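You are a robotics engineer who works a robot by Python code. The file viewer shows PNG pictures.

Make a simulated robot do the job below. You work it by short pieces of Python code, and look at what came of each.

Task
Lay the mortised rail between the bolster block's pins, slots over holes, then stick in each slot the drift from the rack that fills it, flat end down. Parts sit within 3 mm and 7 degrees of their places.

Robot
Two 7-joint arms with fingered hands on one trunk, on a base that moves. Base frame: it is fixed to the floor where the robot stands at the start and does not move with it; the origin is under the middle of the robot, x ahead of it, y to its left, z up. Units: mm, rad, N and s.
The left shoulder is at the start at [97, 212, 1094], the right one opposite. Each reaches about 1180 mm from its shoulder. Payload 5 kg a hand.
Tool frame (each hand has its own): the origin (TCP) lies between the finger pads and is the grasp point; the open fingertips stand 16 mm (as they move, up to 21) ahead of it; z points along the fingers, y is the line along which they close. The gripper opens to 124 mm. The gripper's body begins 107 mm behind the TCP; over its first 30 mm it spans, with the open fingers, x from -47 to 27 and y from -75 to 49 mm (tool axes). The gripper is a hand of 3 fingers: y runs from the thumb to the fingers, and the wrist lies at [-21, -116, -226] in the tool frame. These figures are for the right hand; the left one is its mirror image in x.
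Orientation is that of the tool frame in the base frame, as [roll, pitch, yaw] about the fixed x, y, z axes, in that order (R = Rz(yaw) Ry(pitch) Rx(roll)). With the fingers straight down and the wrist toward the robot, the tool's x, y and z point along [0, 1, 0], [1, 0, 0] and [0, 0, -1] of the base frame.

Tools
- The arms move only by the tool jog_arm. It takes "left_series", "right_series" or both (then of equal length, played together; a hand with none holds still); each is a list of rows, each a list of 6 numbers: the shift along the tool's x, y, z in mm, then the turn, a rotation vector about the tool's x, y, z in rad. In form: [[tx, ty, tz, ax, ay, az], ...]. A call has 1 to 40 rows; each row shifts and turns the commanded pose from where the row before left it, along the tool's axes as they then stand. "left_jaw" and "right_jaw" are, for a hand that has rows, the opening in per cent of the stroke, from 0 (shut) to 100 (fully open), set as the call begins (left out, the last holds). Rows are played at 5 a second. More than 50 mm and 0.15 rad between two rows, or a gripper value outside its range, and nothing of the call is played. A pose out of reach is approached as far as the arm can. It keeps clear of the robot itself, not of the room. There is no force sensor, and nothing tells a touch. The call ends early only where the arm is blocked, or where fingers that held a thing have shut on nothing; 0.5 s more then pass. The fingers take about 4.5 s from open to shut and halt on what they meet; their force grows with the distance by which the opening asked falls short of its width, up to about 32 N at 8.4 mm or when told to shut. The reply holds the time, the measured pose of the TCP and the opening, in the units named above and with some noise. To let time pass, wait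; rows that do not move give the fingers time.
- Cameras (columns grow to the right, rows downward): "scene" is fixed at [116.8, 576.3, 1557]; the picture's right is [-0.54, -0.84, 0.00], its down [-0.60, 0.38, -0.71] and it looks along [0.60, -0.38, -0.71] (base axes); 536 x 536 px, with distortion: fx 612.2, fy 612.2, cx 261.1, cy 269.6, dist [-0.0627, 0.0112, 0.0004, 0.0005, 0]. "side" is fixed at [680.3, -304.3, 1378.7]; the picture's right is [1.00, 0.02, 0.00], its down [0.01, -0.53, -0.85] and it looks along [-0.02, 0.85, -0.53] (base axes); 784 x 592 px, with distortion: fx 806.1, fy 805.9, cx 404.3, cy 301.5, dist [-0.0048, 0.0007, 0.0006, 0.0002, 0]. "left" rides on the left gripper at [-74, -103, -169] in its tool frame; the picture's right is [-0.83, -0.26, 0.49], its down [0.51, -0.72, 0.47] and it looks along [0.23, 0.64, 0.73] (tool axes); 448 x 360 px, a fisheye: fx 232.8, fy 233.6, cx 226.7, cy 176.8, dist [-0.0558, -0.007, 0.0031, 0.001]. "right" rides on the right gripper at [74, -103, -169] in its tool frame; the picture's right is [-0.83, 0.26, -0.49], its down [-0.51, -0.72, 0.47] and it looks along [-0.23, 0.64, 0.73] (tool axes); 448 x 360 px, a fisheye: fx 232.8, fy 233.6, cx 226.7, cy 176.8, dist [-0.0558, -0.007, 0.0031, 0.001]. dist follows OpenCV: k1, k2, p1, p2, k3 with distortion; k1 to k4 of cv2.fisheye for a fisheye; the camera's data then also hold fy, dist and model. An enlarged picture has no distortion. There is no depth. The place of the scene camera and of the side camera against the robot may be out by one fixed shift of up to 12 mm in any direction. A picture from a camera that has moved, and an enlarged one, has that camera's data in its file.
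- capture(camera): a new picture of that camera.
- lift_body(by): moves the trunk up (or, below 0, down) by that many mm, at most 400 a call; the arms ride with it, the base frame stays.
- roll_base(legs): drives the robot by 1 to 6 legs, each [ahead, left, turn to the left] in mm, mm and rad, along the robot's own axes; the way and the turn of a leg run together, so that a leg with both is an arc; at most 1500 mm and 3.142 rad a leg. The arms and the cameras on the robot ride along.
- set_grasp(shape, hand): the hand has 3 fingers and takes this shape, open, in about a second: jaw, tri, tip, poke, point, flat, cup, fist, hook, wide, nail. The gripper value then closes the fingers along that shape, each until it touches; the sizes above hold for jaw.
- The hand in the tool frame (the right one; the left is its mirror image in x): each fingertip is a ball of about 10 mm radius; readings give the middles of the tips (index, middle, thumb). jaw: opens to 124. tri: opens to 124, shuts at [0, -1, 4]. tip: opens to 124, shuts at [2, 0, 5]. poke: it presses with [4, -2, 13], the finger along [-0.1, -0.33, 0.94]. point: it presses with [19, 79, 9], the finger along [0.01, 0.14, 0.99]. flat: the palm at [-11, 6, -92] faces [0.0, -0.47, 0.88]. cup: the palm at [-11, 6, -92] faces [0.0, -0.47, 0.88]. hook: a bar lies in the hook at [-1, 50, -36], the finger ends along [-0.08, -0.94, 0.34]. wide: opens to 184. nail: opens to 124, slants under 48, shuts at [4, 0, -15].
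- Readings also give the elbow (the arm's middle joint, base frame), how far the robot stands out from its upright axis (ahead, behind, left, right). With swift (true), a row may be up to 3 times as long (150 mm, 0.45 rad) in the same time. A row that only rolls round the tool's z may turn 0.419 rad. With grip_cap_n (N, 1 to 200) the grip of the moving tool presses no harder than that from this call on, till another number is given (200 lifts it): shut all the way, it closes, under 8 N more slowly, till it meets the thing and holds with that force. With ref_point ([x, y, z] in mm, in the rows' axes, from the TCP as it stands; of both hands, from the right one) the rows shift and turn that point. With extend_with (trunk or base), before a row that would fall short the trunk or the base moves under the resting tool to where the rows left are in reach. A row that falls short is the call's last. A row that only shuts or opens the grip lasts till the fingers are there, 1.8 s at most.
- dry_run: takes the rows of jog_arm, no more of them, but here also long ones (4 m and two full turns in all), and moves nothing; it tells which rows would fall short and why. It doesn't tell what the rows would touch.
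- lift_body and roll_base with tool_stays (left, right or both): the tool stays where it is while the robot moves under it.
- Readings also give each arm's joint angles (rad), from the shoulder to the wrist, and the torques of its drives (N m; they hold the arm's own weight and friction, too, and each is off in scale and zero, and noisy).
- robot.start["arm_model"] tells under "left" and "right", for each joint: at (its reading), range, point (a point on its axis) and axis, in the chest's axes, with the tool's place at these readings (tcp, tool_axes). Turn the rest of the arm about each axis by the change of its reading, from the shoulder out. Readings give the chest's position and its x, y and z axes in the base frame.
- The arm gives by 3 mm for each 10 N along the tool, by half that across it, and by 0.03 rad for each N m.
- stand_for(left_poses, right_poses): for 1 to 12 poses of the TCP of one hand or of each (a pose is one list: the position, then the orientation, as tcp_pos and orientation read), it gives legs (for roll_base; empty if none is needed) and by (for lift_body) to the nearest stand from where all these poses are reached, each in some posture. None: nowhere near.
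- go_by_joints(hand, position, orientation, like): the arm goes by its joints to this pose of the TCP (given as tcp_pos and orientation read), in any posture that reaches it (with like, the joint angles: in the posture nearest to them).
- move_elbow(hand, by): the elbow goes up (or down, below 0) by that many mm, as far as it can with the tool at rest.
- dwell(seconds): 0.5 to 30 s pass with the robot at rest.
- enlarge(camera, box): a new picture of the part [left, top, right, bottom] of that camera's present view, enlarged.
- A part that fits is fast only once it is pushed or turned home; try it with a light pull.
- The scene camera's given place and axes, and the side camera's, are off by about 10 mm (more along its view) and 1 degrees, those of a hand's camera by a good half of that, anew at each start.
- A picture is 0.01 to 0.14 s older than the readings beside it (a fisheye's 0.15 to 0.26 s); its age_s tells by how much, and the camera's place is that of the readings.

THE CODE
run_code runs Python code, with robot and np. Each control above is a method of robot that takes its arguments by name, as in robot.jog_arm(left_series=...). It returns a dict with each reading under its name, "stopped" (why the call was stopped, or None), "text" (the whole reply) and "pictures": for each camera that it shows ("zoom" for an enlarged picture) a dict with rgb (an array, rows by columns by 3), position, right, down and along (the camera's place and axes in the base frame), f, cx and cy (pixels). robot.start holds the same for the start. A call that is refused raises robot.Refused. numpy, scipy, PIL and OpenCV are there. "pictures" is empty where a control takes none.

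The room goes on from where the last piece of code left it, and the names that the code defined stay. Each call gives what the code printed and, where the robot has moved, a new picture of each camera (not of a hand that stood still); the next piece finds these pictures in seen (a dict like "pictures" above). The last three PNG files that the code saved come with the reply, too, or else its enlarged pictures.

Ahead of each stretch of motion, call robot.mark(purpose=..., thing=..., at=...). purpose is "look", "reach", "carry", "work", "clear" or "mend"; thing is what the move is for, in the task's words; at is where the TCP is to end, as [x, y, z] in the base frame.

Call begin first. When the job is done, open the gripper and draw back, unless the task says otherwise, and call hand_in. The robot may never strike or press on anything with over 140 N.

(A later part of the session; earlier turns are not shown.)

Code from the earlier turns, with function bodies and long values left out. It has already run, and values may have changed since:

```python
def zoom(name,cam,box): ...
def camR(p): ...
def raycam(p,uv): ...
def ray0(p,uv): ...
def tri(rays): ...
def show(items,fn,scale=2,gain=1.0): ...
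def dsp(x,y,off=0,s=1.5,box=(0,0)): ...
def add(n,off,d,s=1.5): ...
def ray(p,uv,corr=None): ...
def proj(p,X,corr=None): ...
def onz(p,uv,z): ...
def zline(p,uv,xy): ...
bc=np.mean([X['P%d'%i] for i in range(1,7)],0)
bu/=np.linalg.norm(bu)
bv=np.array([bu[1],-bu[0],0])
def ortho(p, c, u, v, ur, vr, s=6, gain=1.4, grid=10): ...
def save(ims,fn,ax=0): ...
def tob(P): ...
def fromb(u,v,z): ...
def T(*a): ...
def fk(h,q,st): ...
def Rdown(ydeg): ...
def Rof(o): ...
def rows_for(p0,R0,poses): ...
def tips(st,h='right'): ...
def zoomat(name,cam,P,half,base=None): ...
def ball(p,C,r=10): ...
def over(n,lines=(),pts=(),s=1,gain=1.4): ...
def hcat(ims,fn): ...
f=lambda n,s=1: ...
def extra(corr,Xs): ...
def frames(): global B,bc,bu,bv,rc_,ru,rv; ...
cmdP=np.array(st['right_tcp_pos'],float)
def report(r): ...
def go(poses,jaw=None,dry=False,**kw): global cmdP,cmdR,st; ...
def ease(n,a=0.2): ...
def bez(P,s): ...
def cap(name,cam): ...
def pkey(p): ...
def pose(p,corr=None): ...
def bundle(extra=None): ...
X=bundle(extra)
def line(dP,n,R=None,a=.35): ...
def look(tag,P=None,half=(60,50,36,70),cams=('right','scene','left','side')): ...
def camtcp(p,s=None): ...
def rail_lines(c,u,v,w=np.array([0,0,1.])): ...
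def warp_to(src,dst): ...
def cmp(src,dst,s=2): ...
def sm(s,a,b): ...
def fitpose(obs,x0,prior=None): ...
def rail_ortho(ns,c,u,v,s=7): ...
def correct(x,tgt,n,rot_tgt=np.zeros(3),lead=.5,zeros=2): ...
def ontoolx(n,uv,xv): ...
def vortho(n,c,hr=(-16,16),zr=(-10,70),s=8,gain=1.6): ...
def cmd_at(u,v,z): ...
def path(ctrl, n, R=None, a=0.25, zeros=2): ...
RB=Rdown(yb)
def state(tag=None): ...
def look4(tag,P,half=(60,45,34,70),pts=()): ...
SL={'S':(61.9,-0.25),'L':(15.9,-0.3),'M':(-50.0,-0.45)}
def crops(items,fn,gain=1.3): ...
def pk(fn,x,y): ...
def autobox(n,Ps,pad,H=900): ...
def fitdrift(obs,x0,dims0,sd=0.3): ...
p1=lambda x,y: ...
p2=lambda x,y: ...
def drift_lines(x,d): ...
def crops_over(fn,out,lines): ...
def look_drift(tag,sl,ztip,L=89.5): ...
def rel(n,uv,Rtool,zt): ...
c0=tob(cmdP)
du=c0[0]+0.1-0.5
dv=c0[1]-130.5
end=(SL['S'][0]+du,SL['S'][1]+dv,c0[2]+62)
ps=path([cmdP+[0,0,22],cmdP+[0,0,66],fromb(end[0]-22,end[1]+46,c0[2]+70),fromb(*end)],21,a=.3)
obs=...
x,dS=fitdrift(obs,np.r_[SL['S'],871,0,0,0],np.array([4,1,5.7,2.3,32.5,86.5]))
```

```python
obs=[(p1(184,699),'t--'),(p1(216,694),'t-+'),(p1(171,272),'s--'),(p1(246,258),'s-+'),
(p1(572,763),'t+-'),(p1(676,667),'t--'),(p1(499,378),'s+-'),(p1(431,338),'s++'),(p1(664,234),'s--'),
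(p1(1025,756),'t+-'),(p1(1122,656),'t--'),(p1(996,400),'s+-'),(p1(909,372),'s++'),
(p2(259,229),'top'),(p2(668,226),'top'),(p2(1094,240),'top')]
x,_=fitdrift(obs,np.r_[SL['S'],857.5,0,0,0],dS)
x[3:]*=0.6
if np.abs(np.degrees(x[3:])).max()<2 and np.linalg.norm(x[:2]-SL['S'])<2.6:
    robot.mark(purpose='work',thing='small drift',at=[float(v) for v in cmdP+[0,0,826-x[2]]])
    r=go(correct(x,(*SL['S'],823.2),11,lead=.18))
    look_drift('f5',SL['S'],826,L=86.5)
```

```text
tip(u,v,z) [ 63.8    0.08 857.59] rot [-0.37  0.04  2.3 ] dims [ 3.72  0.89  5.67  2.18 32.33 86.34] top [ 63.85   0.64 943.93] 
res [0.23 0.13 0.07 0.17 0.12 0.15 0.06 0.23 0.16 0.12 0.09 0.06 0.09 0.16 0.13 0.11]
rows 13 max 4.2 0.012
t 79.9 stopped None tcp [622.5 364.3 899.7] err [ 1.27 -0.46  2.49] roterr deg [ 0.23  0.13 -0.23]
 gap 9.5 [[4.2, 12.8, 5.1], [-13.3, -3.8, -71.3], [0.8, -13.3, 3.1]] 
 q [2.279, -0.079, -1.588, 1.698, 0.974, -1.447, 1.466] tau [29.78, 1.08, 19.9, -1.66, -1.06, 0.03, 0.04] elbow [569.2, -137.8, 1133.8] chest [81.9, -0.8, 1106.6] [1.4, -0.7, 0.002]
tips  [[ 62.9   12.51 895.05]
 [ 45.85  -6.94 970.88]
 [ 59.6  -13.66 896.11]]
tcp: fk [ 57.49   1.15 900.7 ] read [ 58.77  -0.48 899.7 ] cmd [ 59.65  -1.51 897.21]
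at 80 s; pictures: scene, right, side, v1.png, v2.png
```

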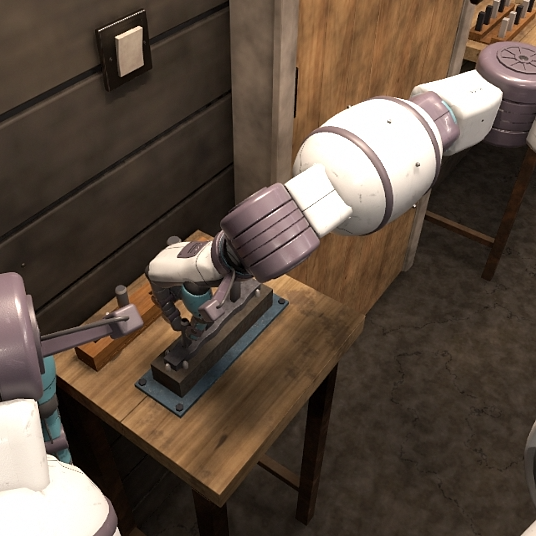

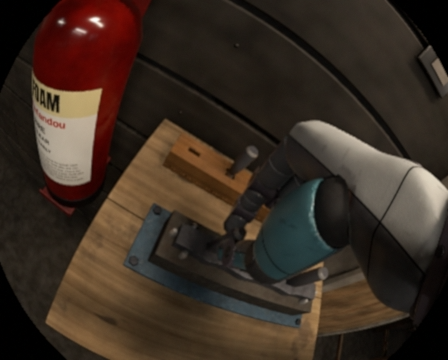

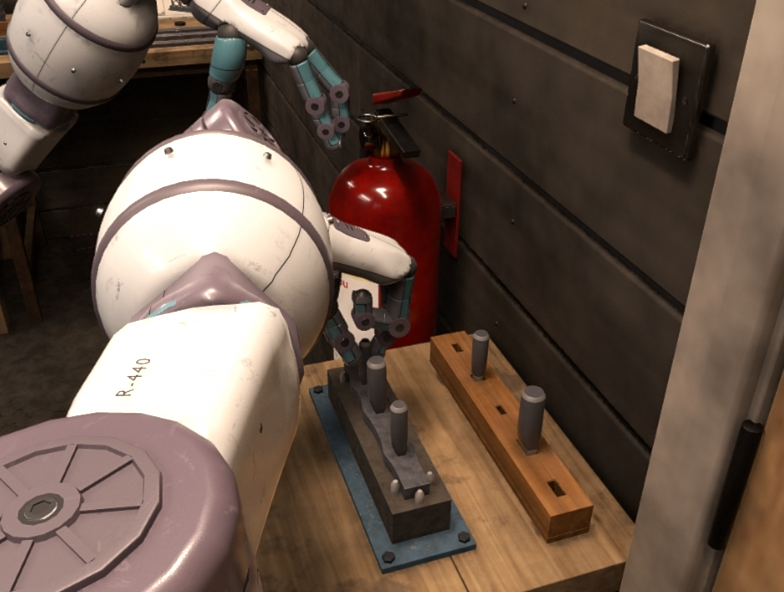

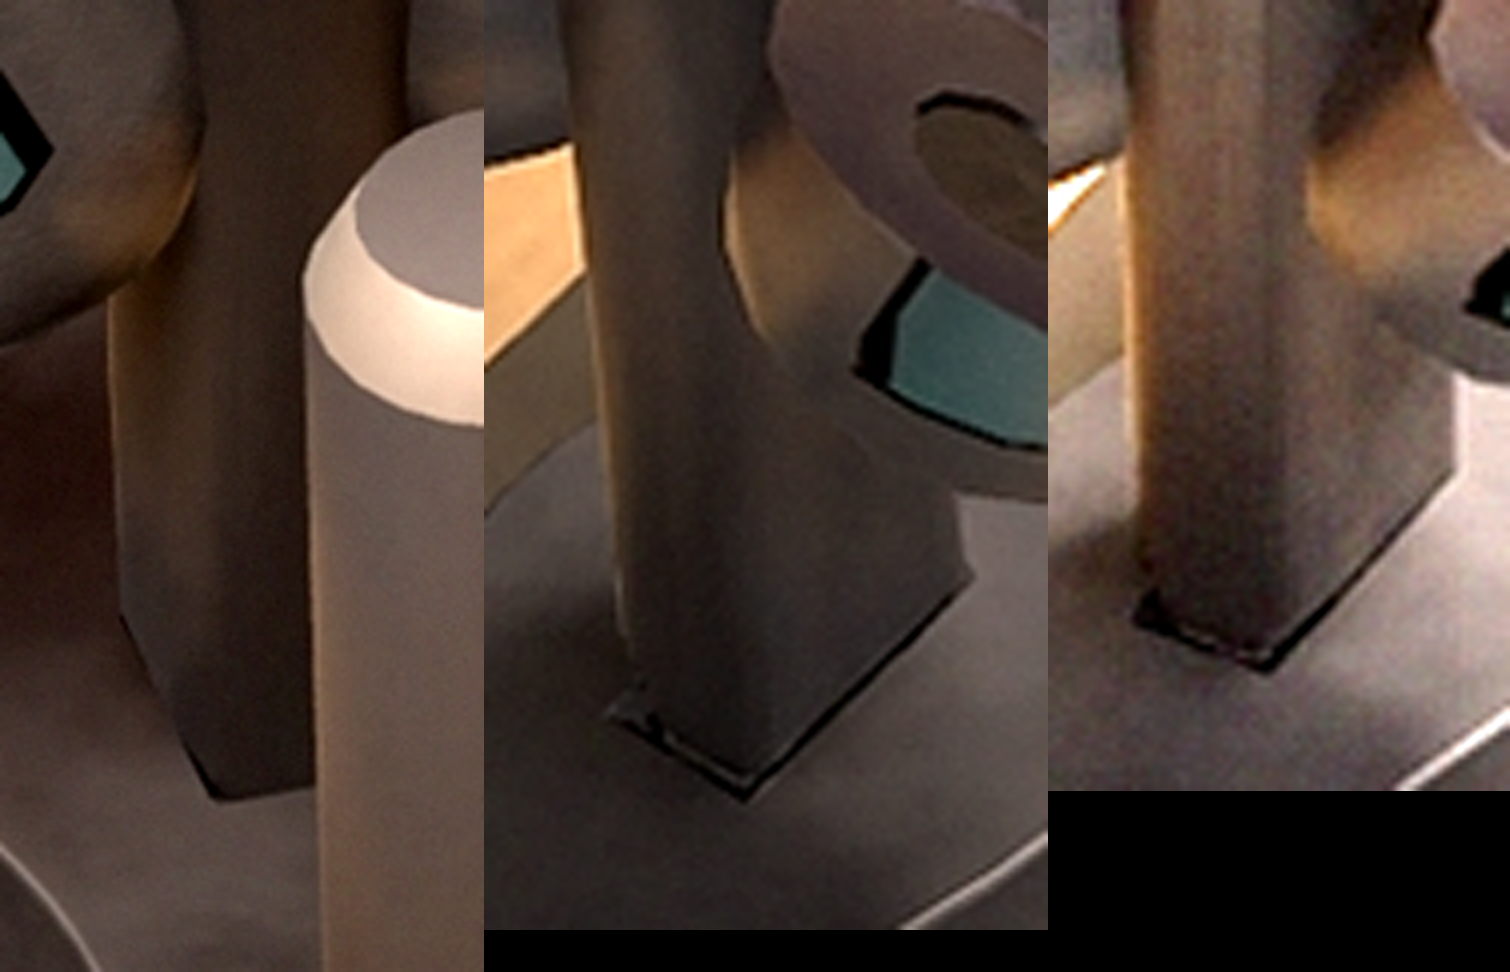

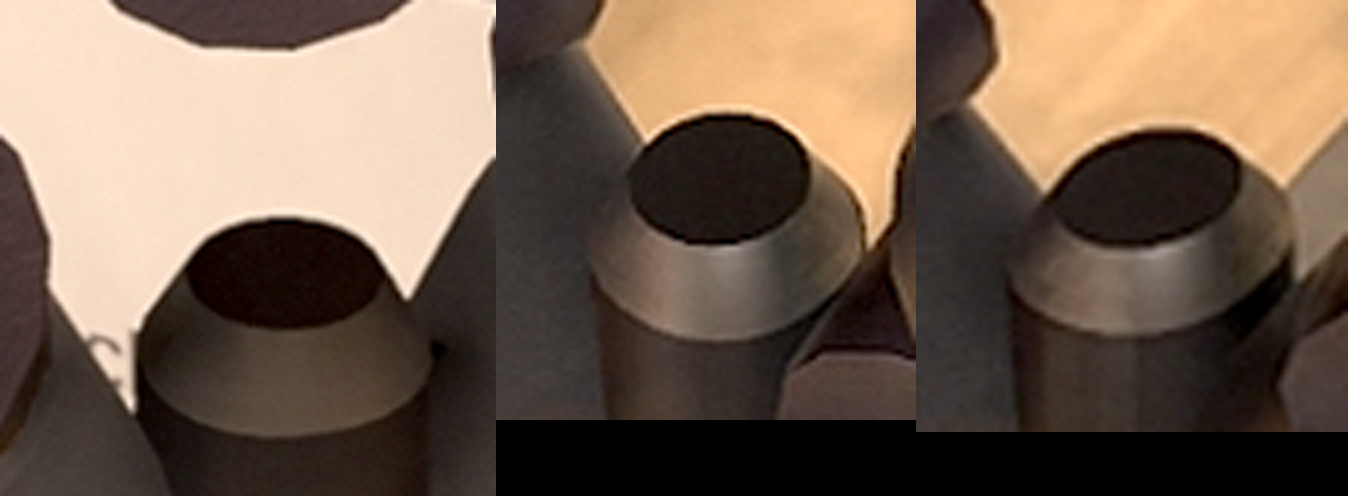

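```python
print('top now',T(p2(287,273),p2(720,179),p2(1147,188))[1:])
fin=fromb(20,-90,1030)
robot.mark(purpose='clear',thing='small drift',at=[float(v) for v in fin])
up=line([0,0,2.5],2)
r=go(up+[up[-1]],jaw=100)
if r['right_finger_gap']>18:
    ps=path([cmdP+[0,0,25],cmdP+[0,0,85],fin],14,RB,a=.35,zeros=1)
    if go(ps,dry=True):
        r=go(ps)
        zoom('z_side','side',[300,325,470,520]);zoom('z_scene','scene',[145,255,285,395]);zoomat('z_left','left',[bc+[0,0,30]],55)
        for k,L in(('S',86.5),('L',92.6),('M',89.5)):
            zoomat('z_side'+k,'side',[fromb(*SL[k],890)],66);zoomat('z_scene'+k,'scene',[fromb(*SL[k],890)],45)
        crops([autobox('z_'+c+k,[fromb(*SL[k],826.1+L)],p,h) for k,L in(('S',86.5),('L',92.6),('M',89.5)) for c,p,h in(('side',64,260),('scene',42,260))],'v2.png')
        hcat([over('z_side'),over('z_scene',s=1.4)],'v1.png')
        save(rail_ortho(('z_side','z_scene','z_left'),fromb(0,0,860.3),bu,bv),'v3.png')
```

```text
top now (array([ 59.97,   0.57, 912.55]), array([0.07, 0.05, 0.04]))
rows 3 max 1.2 0.0
t 81.2 stopped None tcp [621.4 364.1 900.8] err [ 0.17 -0.66  1.09] roterr deg [ 0.23  0.13 -0.35]
 gap 19.1 [[2.8, 20.3, 5.2], [-12.9, -3.2, -69.3], [0.9, -19.1, 3.7]] 
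 q [2.279, -0.08, -1.588, 1.698, 0.974, -1.45, 1.466] tau [31.21, -0.81, 22.91, 0.2, -1.61, 0.53, 0.22] elbow [568.7, -136.3, 1133.9] chest [82.2, -0.7, 1106.5] [1.4, -0.7, 0.002]
rows 15 max 17.4 0.006
every row is in reach
right fingertips at the last pose, as now bent (base frame): [[574.0, 305.0, 1025.0], [557.0, 283.0, 1097.0], [534.0, 289.0, 1026.0]]
rows 15 max 17.4 0.006
t 84.8 stopped None tcp [ 553.9  297.5 1029.1] err [ 0.99  1.56 -0.9 ] roterr deg [-0.02 -0.11 -0.14]
 gap 116.2 [[-0.4, 69.8, 4.3], [-13.5, -5.3, -56.8], [0.5, -72.1, 2.2]] 
 q [2.484, 0.04, -1.454, 1.901, 1.239, -1.559, 1.513] tau [28.15, 6.22, 19.52, -3.86, -1.64, 0.35, 0.02] elbow [556.7, -192.9, 1233.7] chest [81.4, -0.4, 1105.9] [1.4, -0.7, 0.002]
z_side 2443.3 450.4 -71.4 (591, 784, 3)
z_scene 2333.5 444.7 55.6 (536, 536, 3)
at 85 s; pictures: scene, right, side, v2.png, v1.png, v3.png
```

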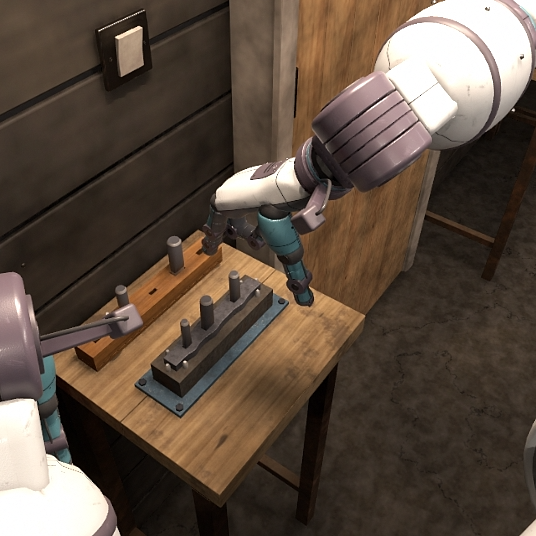

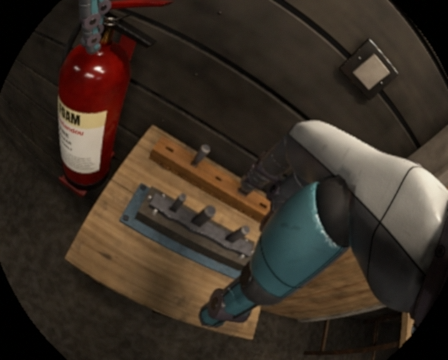

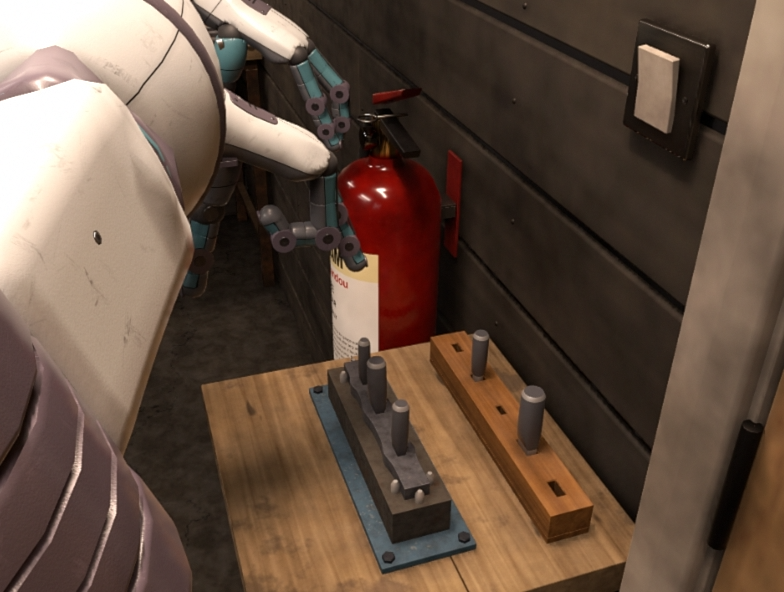

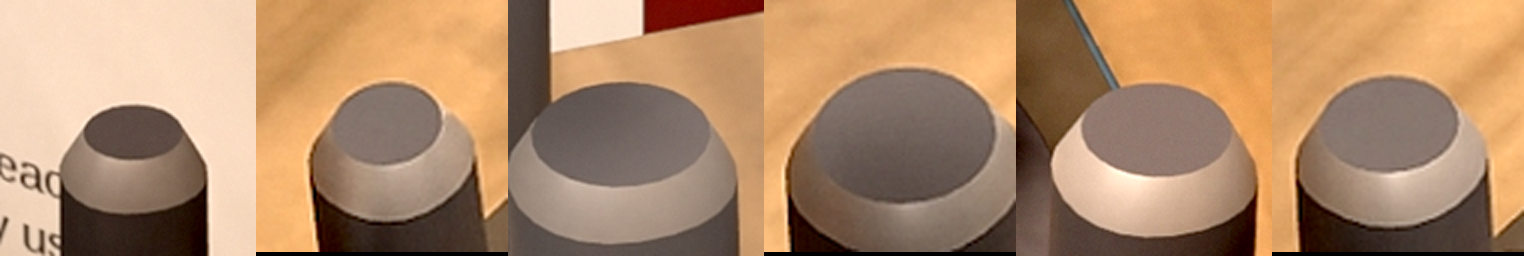

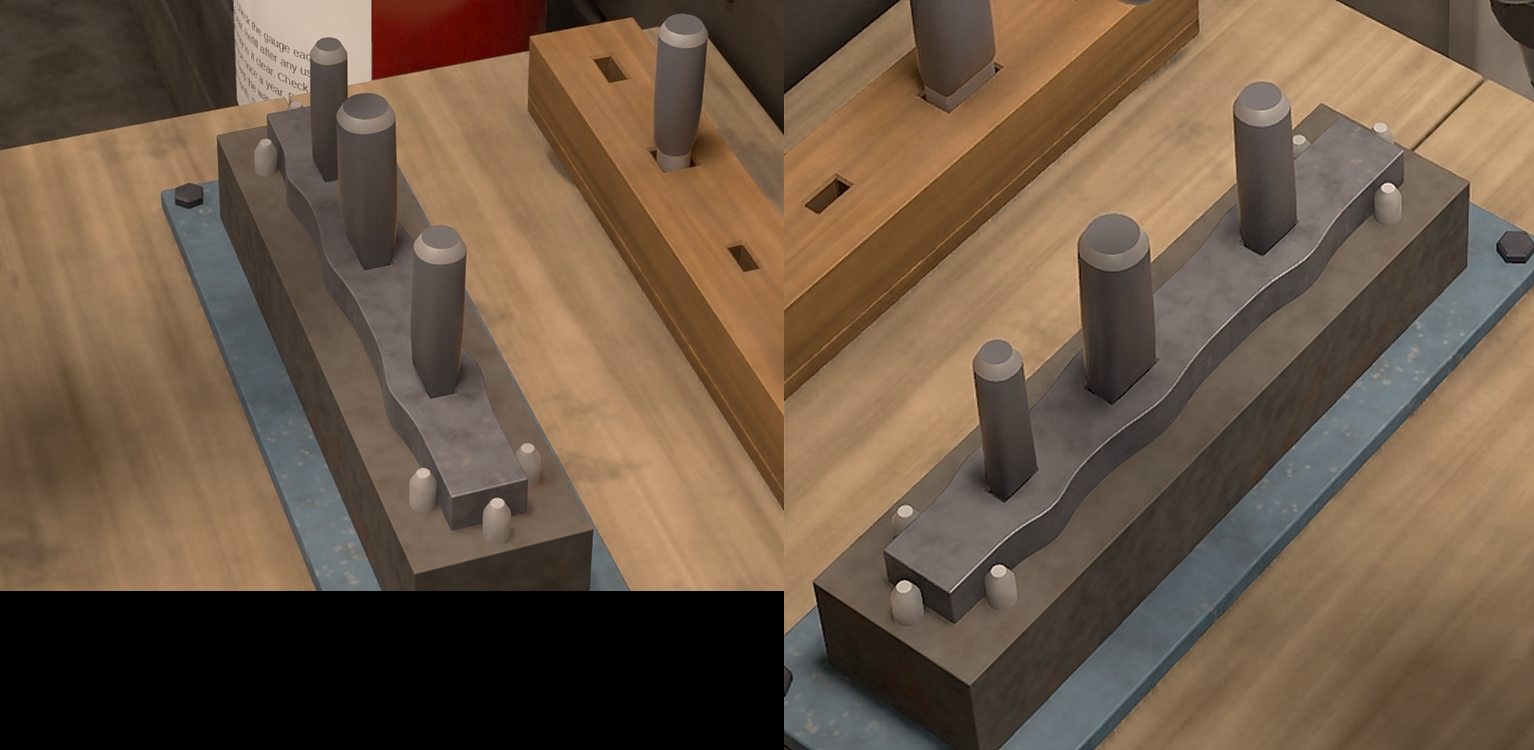

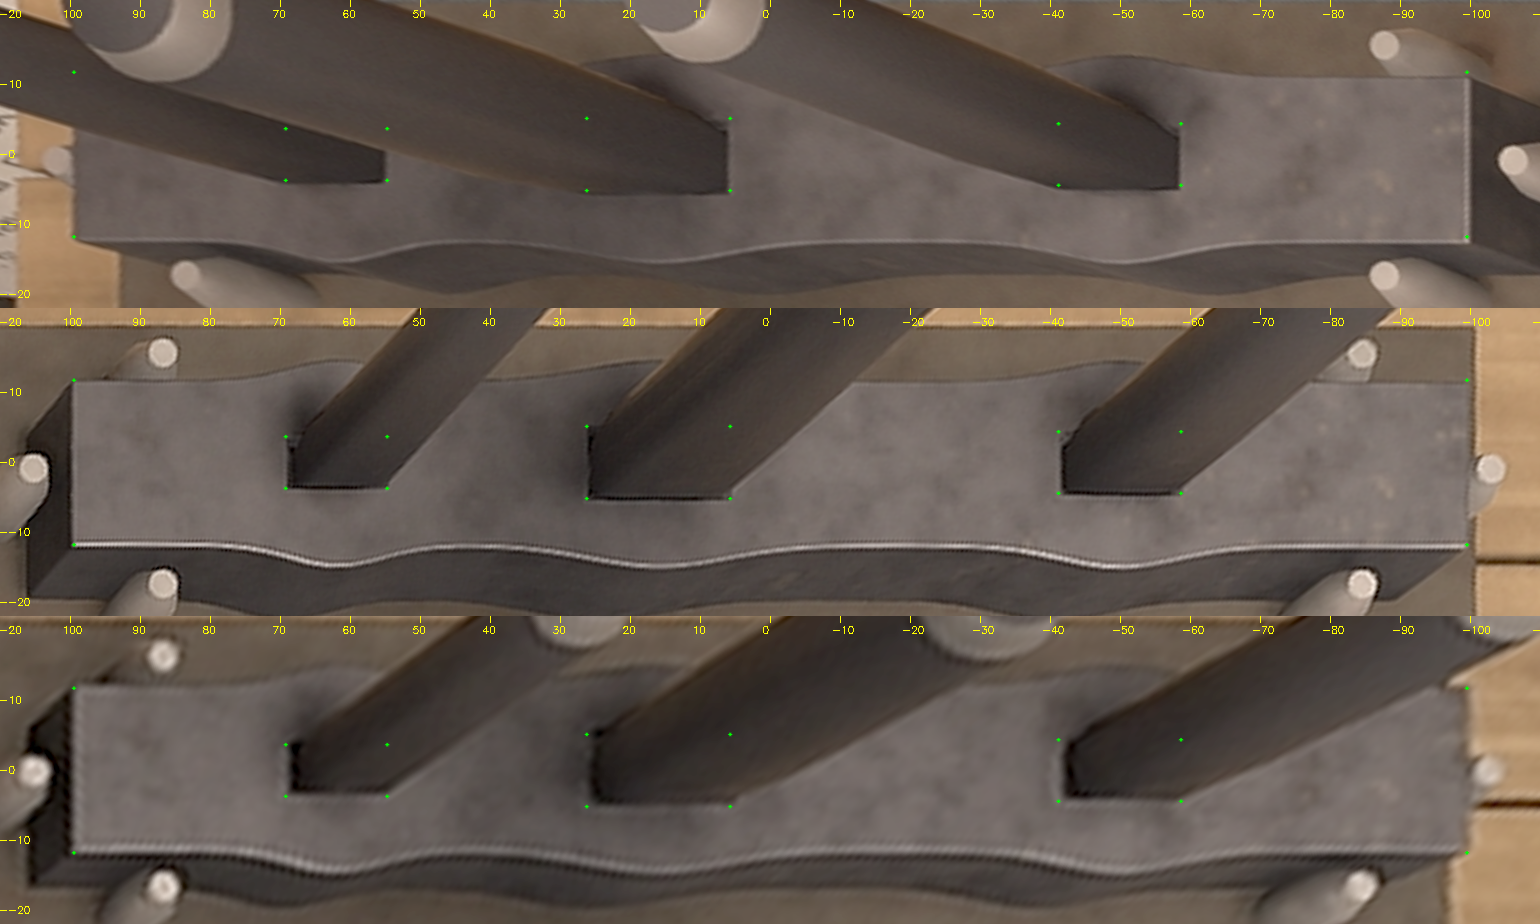

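```python
for k,L,a,b in(('S',86.5,(133,132),(388,124)),('L',92.6,(621,135),(905,136)),('M',89.5,(1156,130),(1390,124))):
    t=T(p2(*a),p2(*b))[1];d=t[:2]-SL[k]
    print(k,t,'head off',d,'lean deg',np.degrees(np.linalg.norm(d)/(t[2]-860.3)).round(2),'depth',(860.3-(t[2]-L)).round(1))
```

```text
S [ 61.45  -0.29 912.62] head off [-0.5   0.11] lean deg 0.56 depth 34.2
L [ 15.99  -1.71 918.5 ] head off [ 0.09 -1.26] lean deg 1.24 depth 34.4
M [-50.11   0.47 915.47] head off [-0.06  0.99] lean deg 1.03 depth 34.3
at 85 s; pictures: none, as the robot has not moved
```

Request:
hand_in()

```text
Handed in.
```

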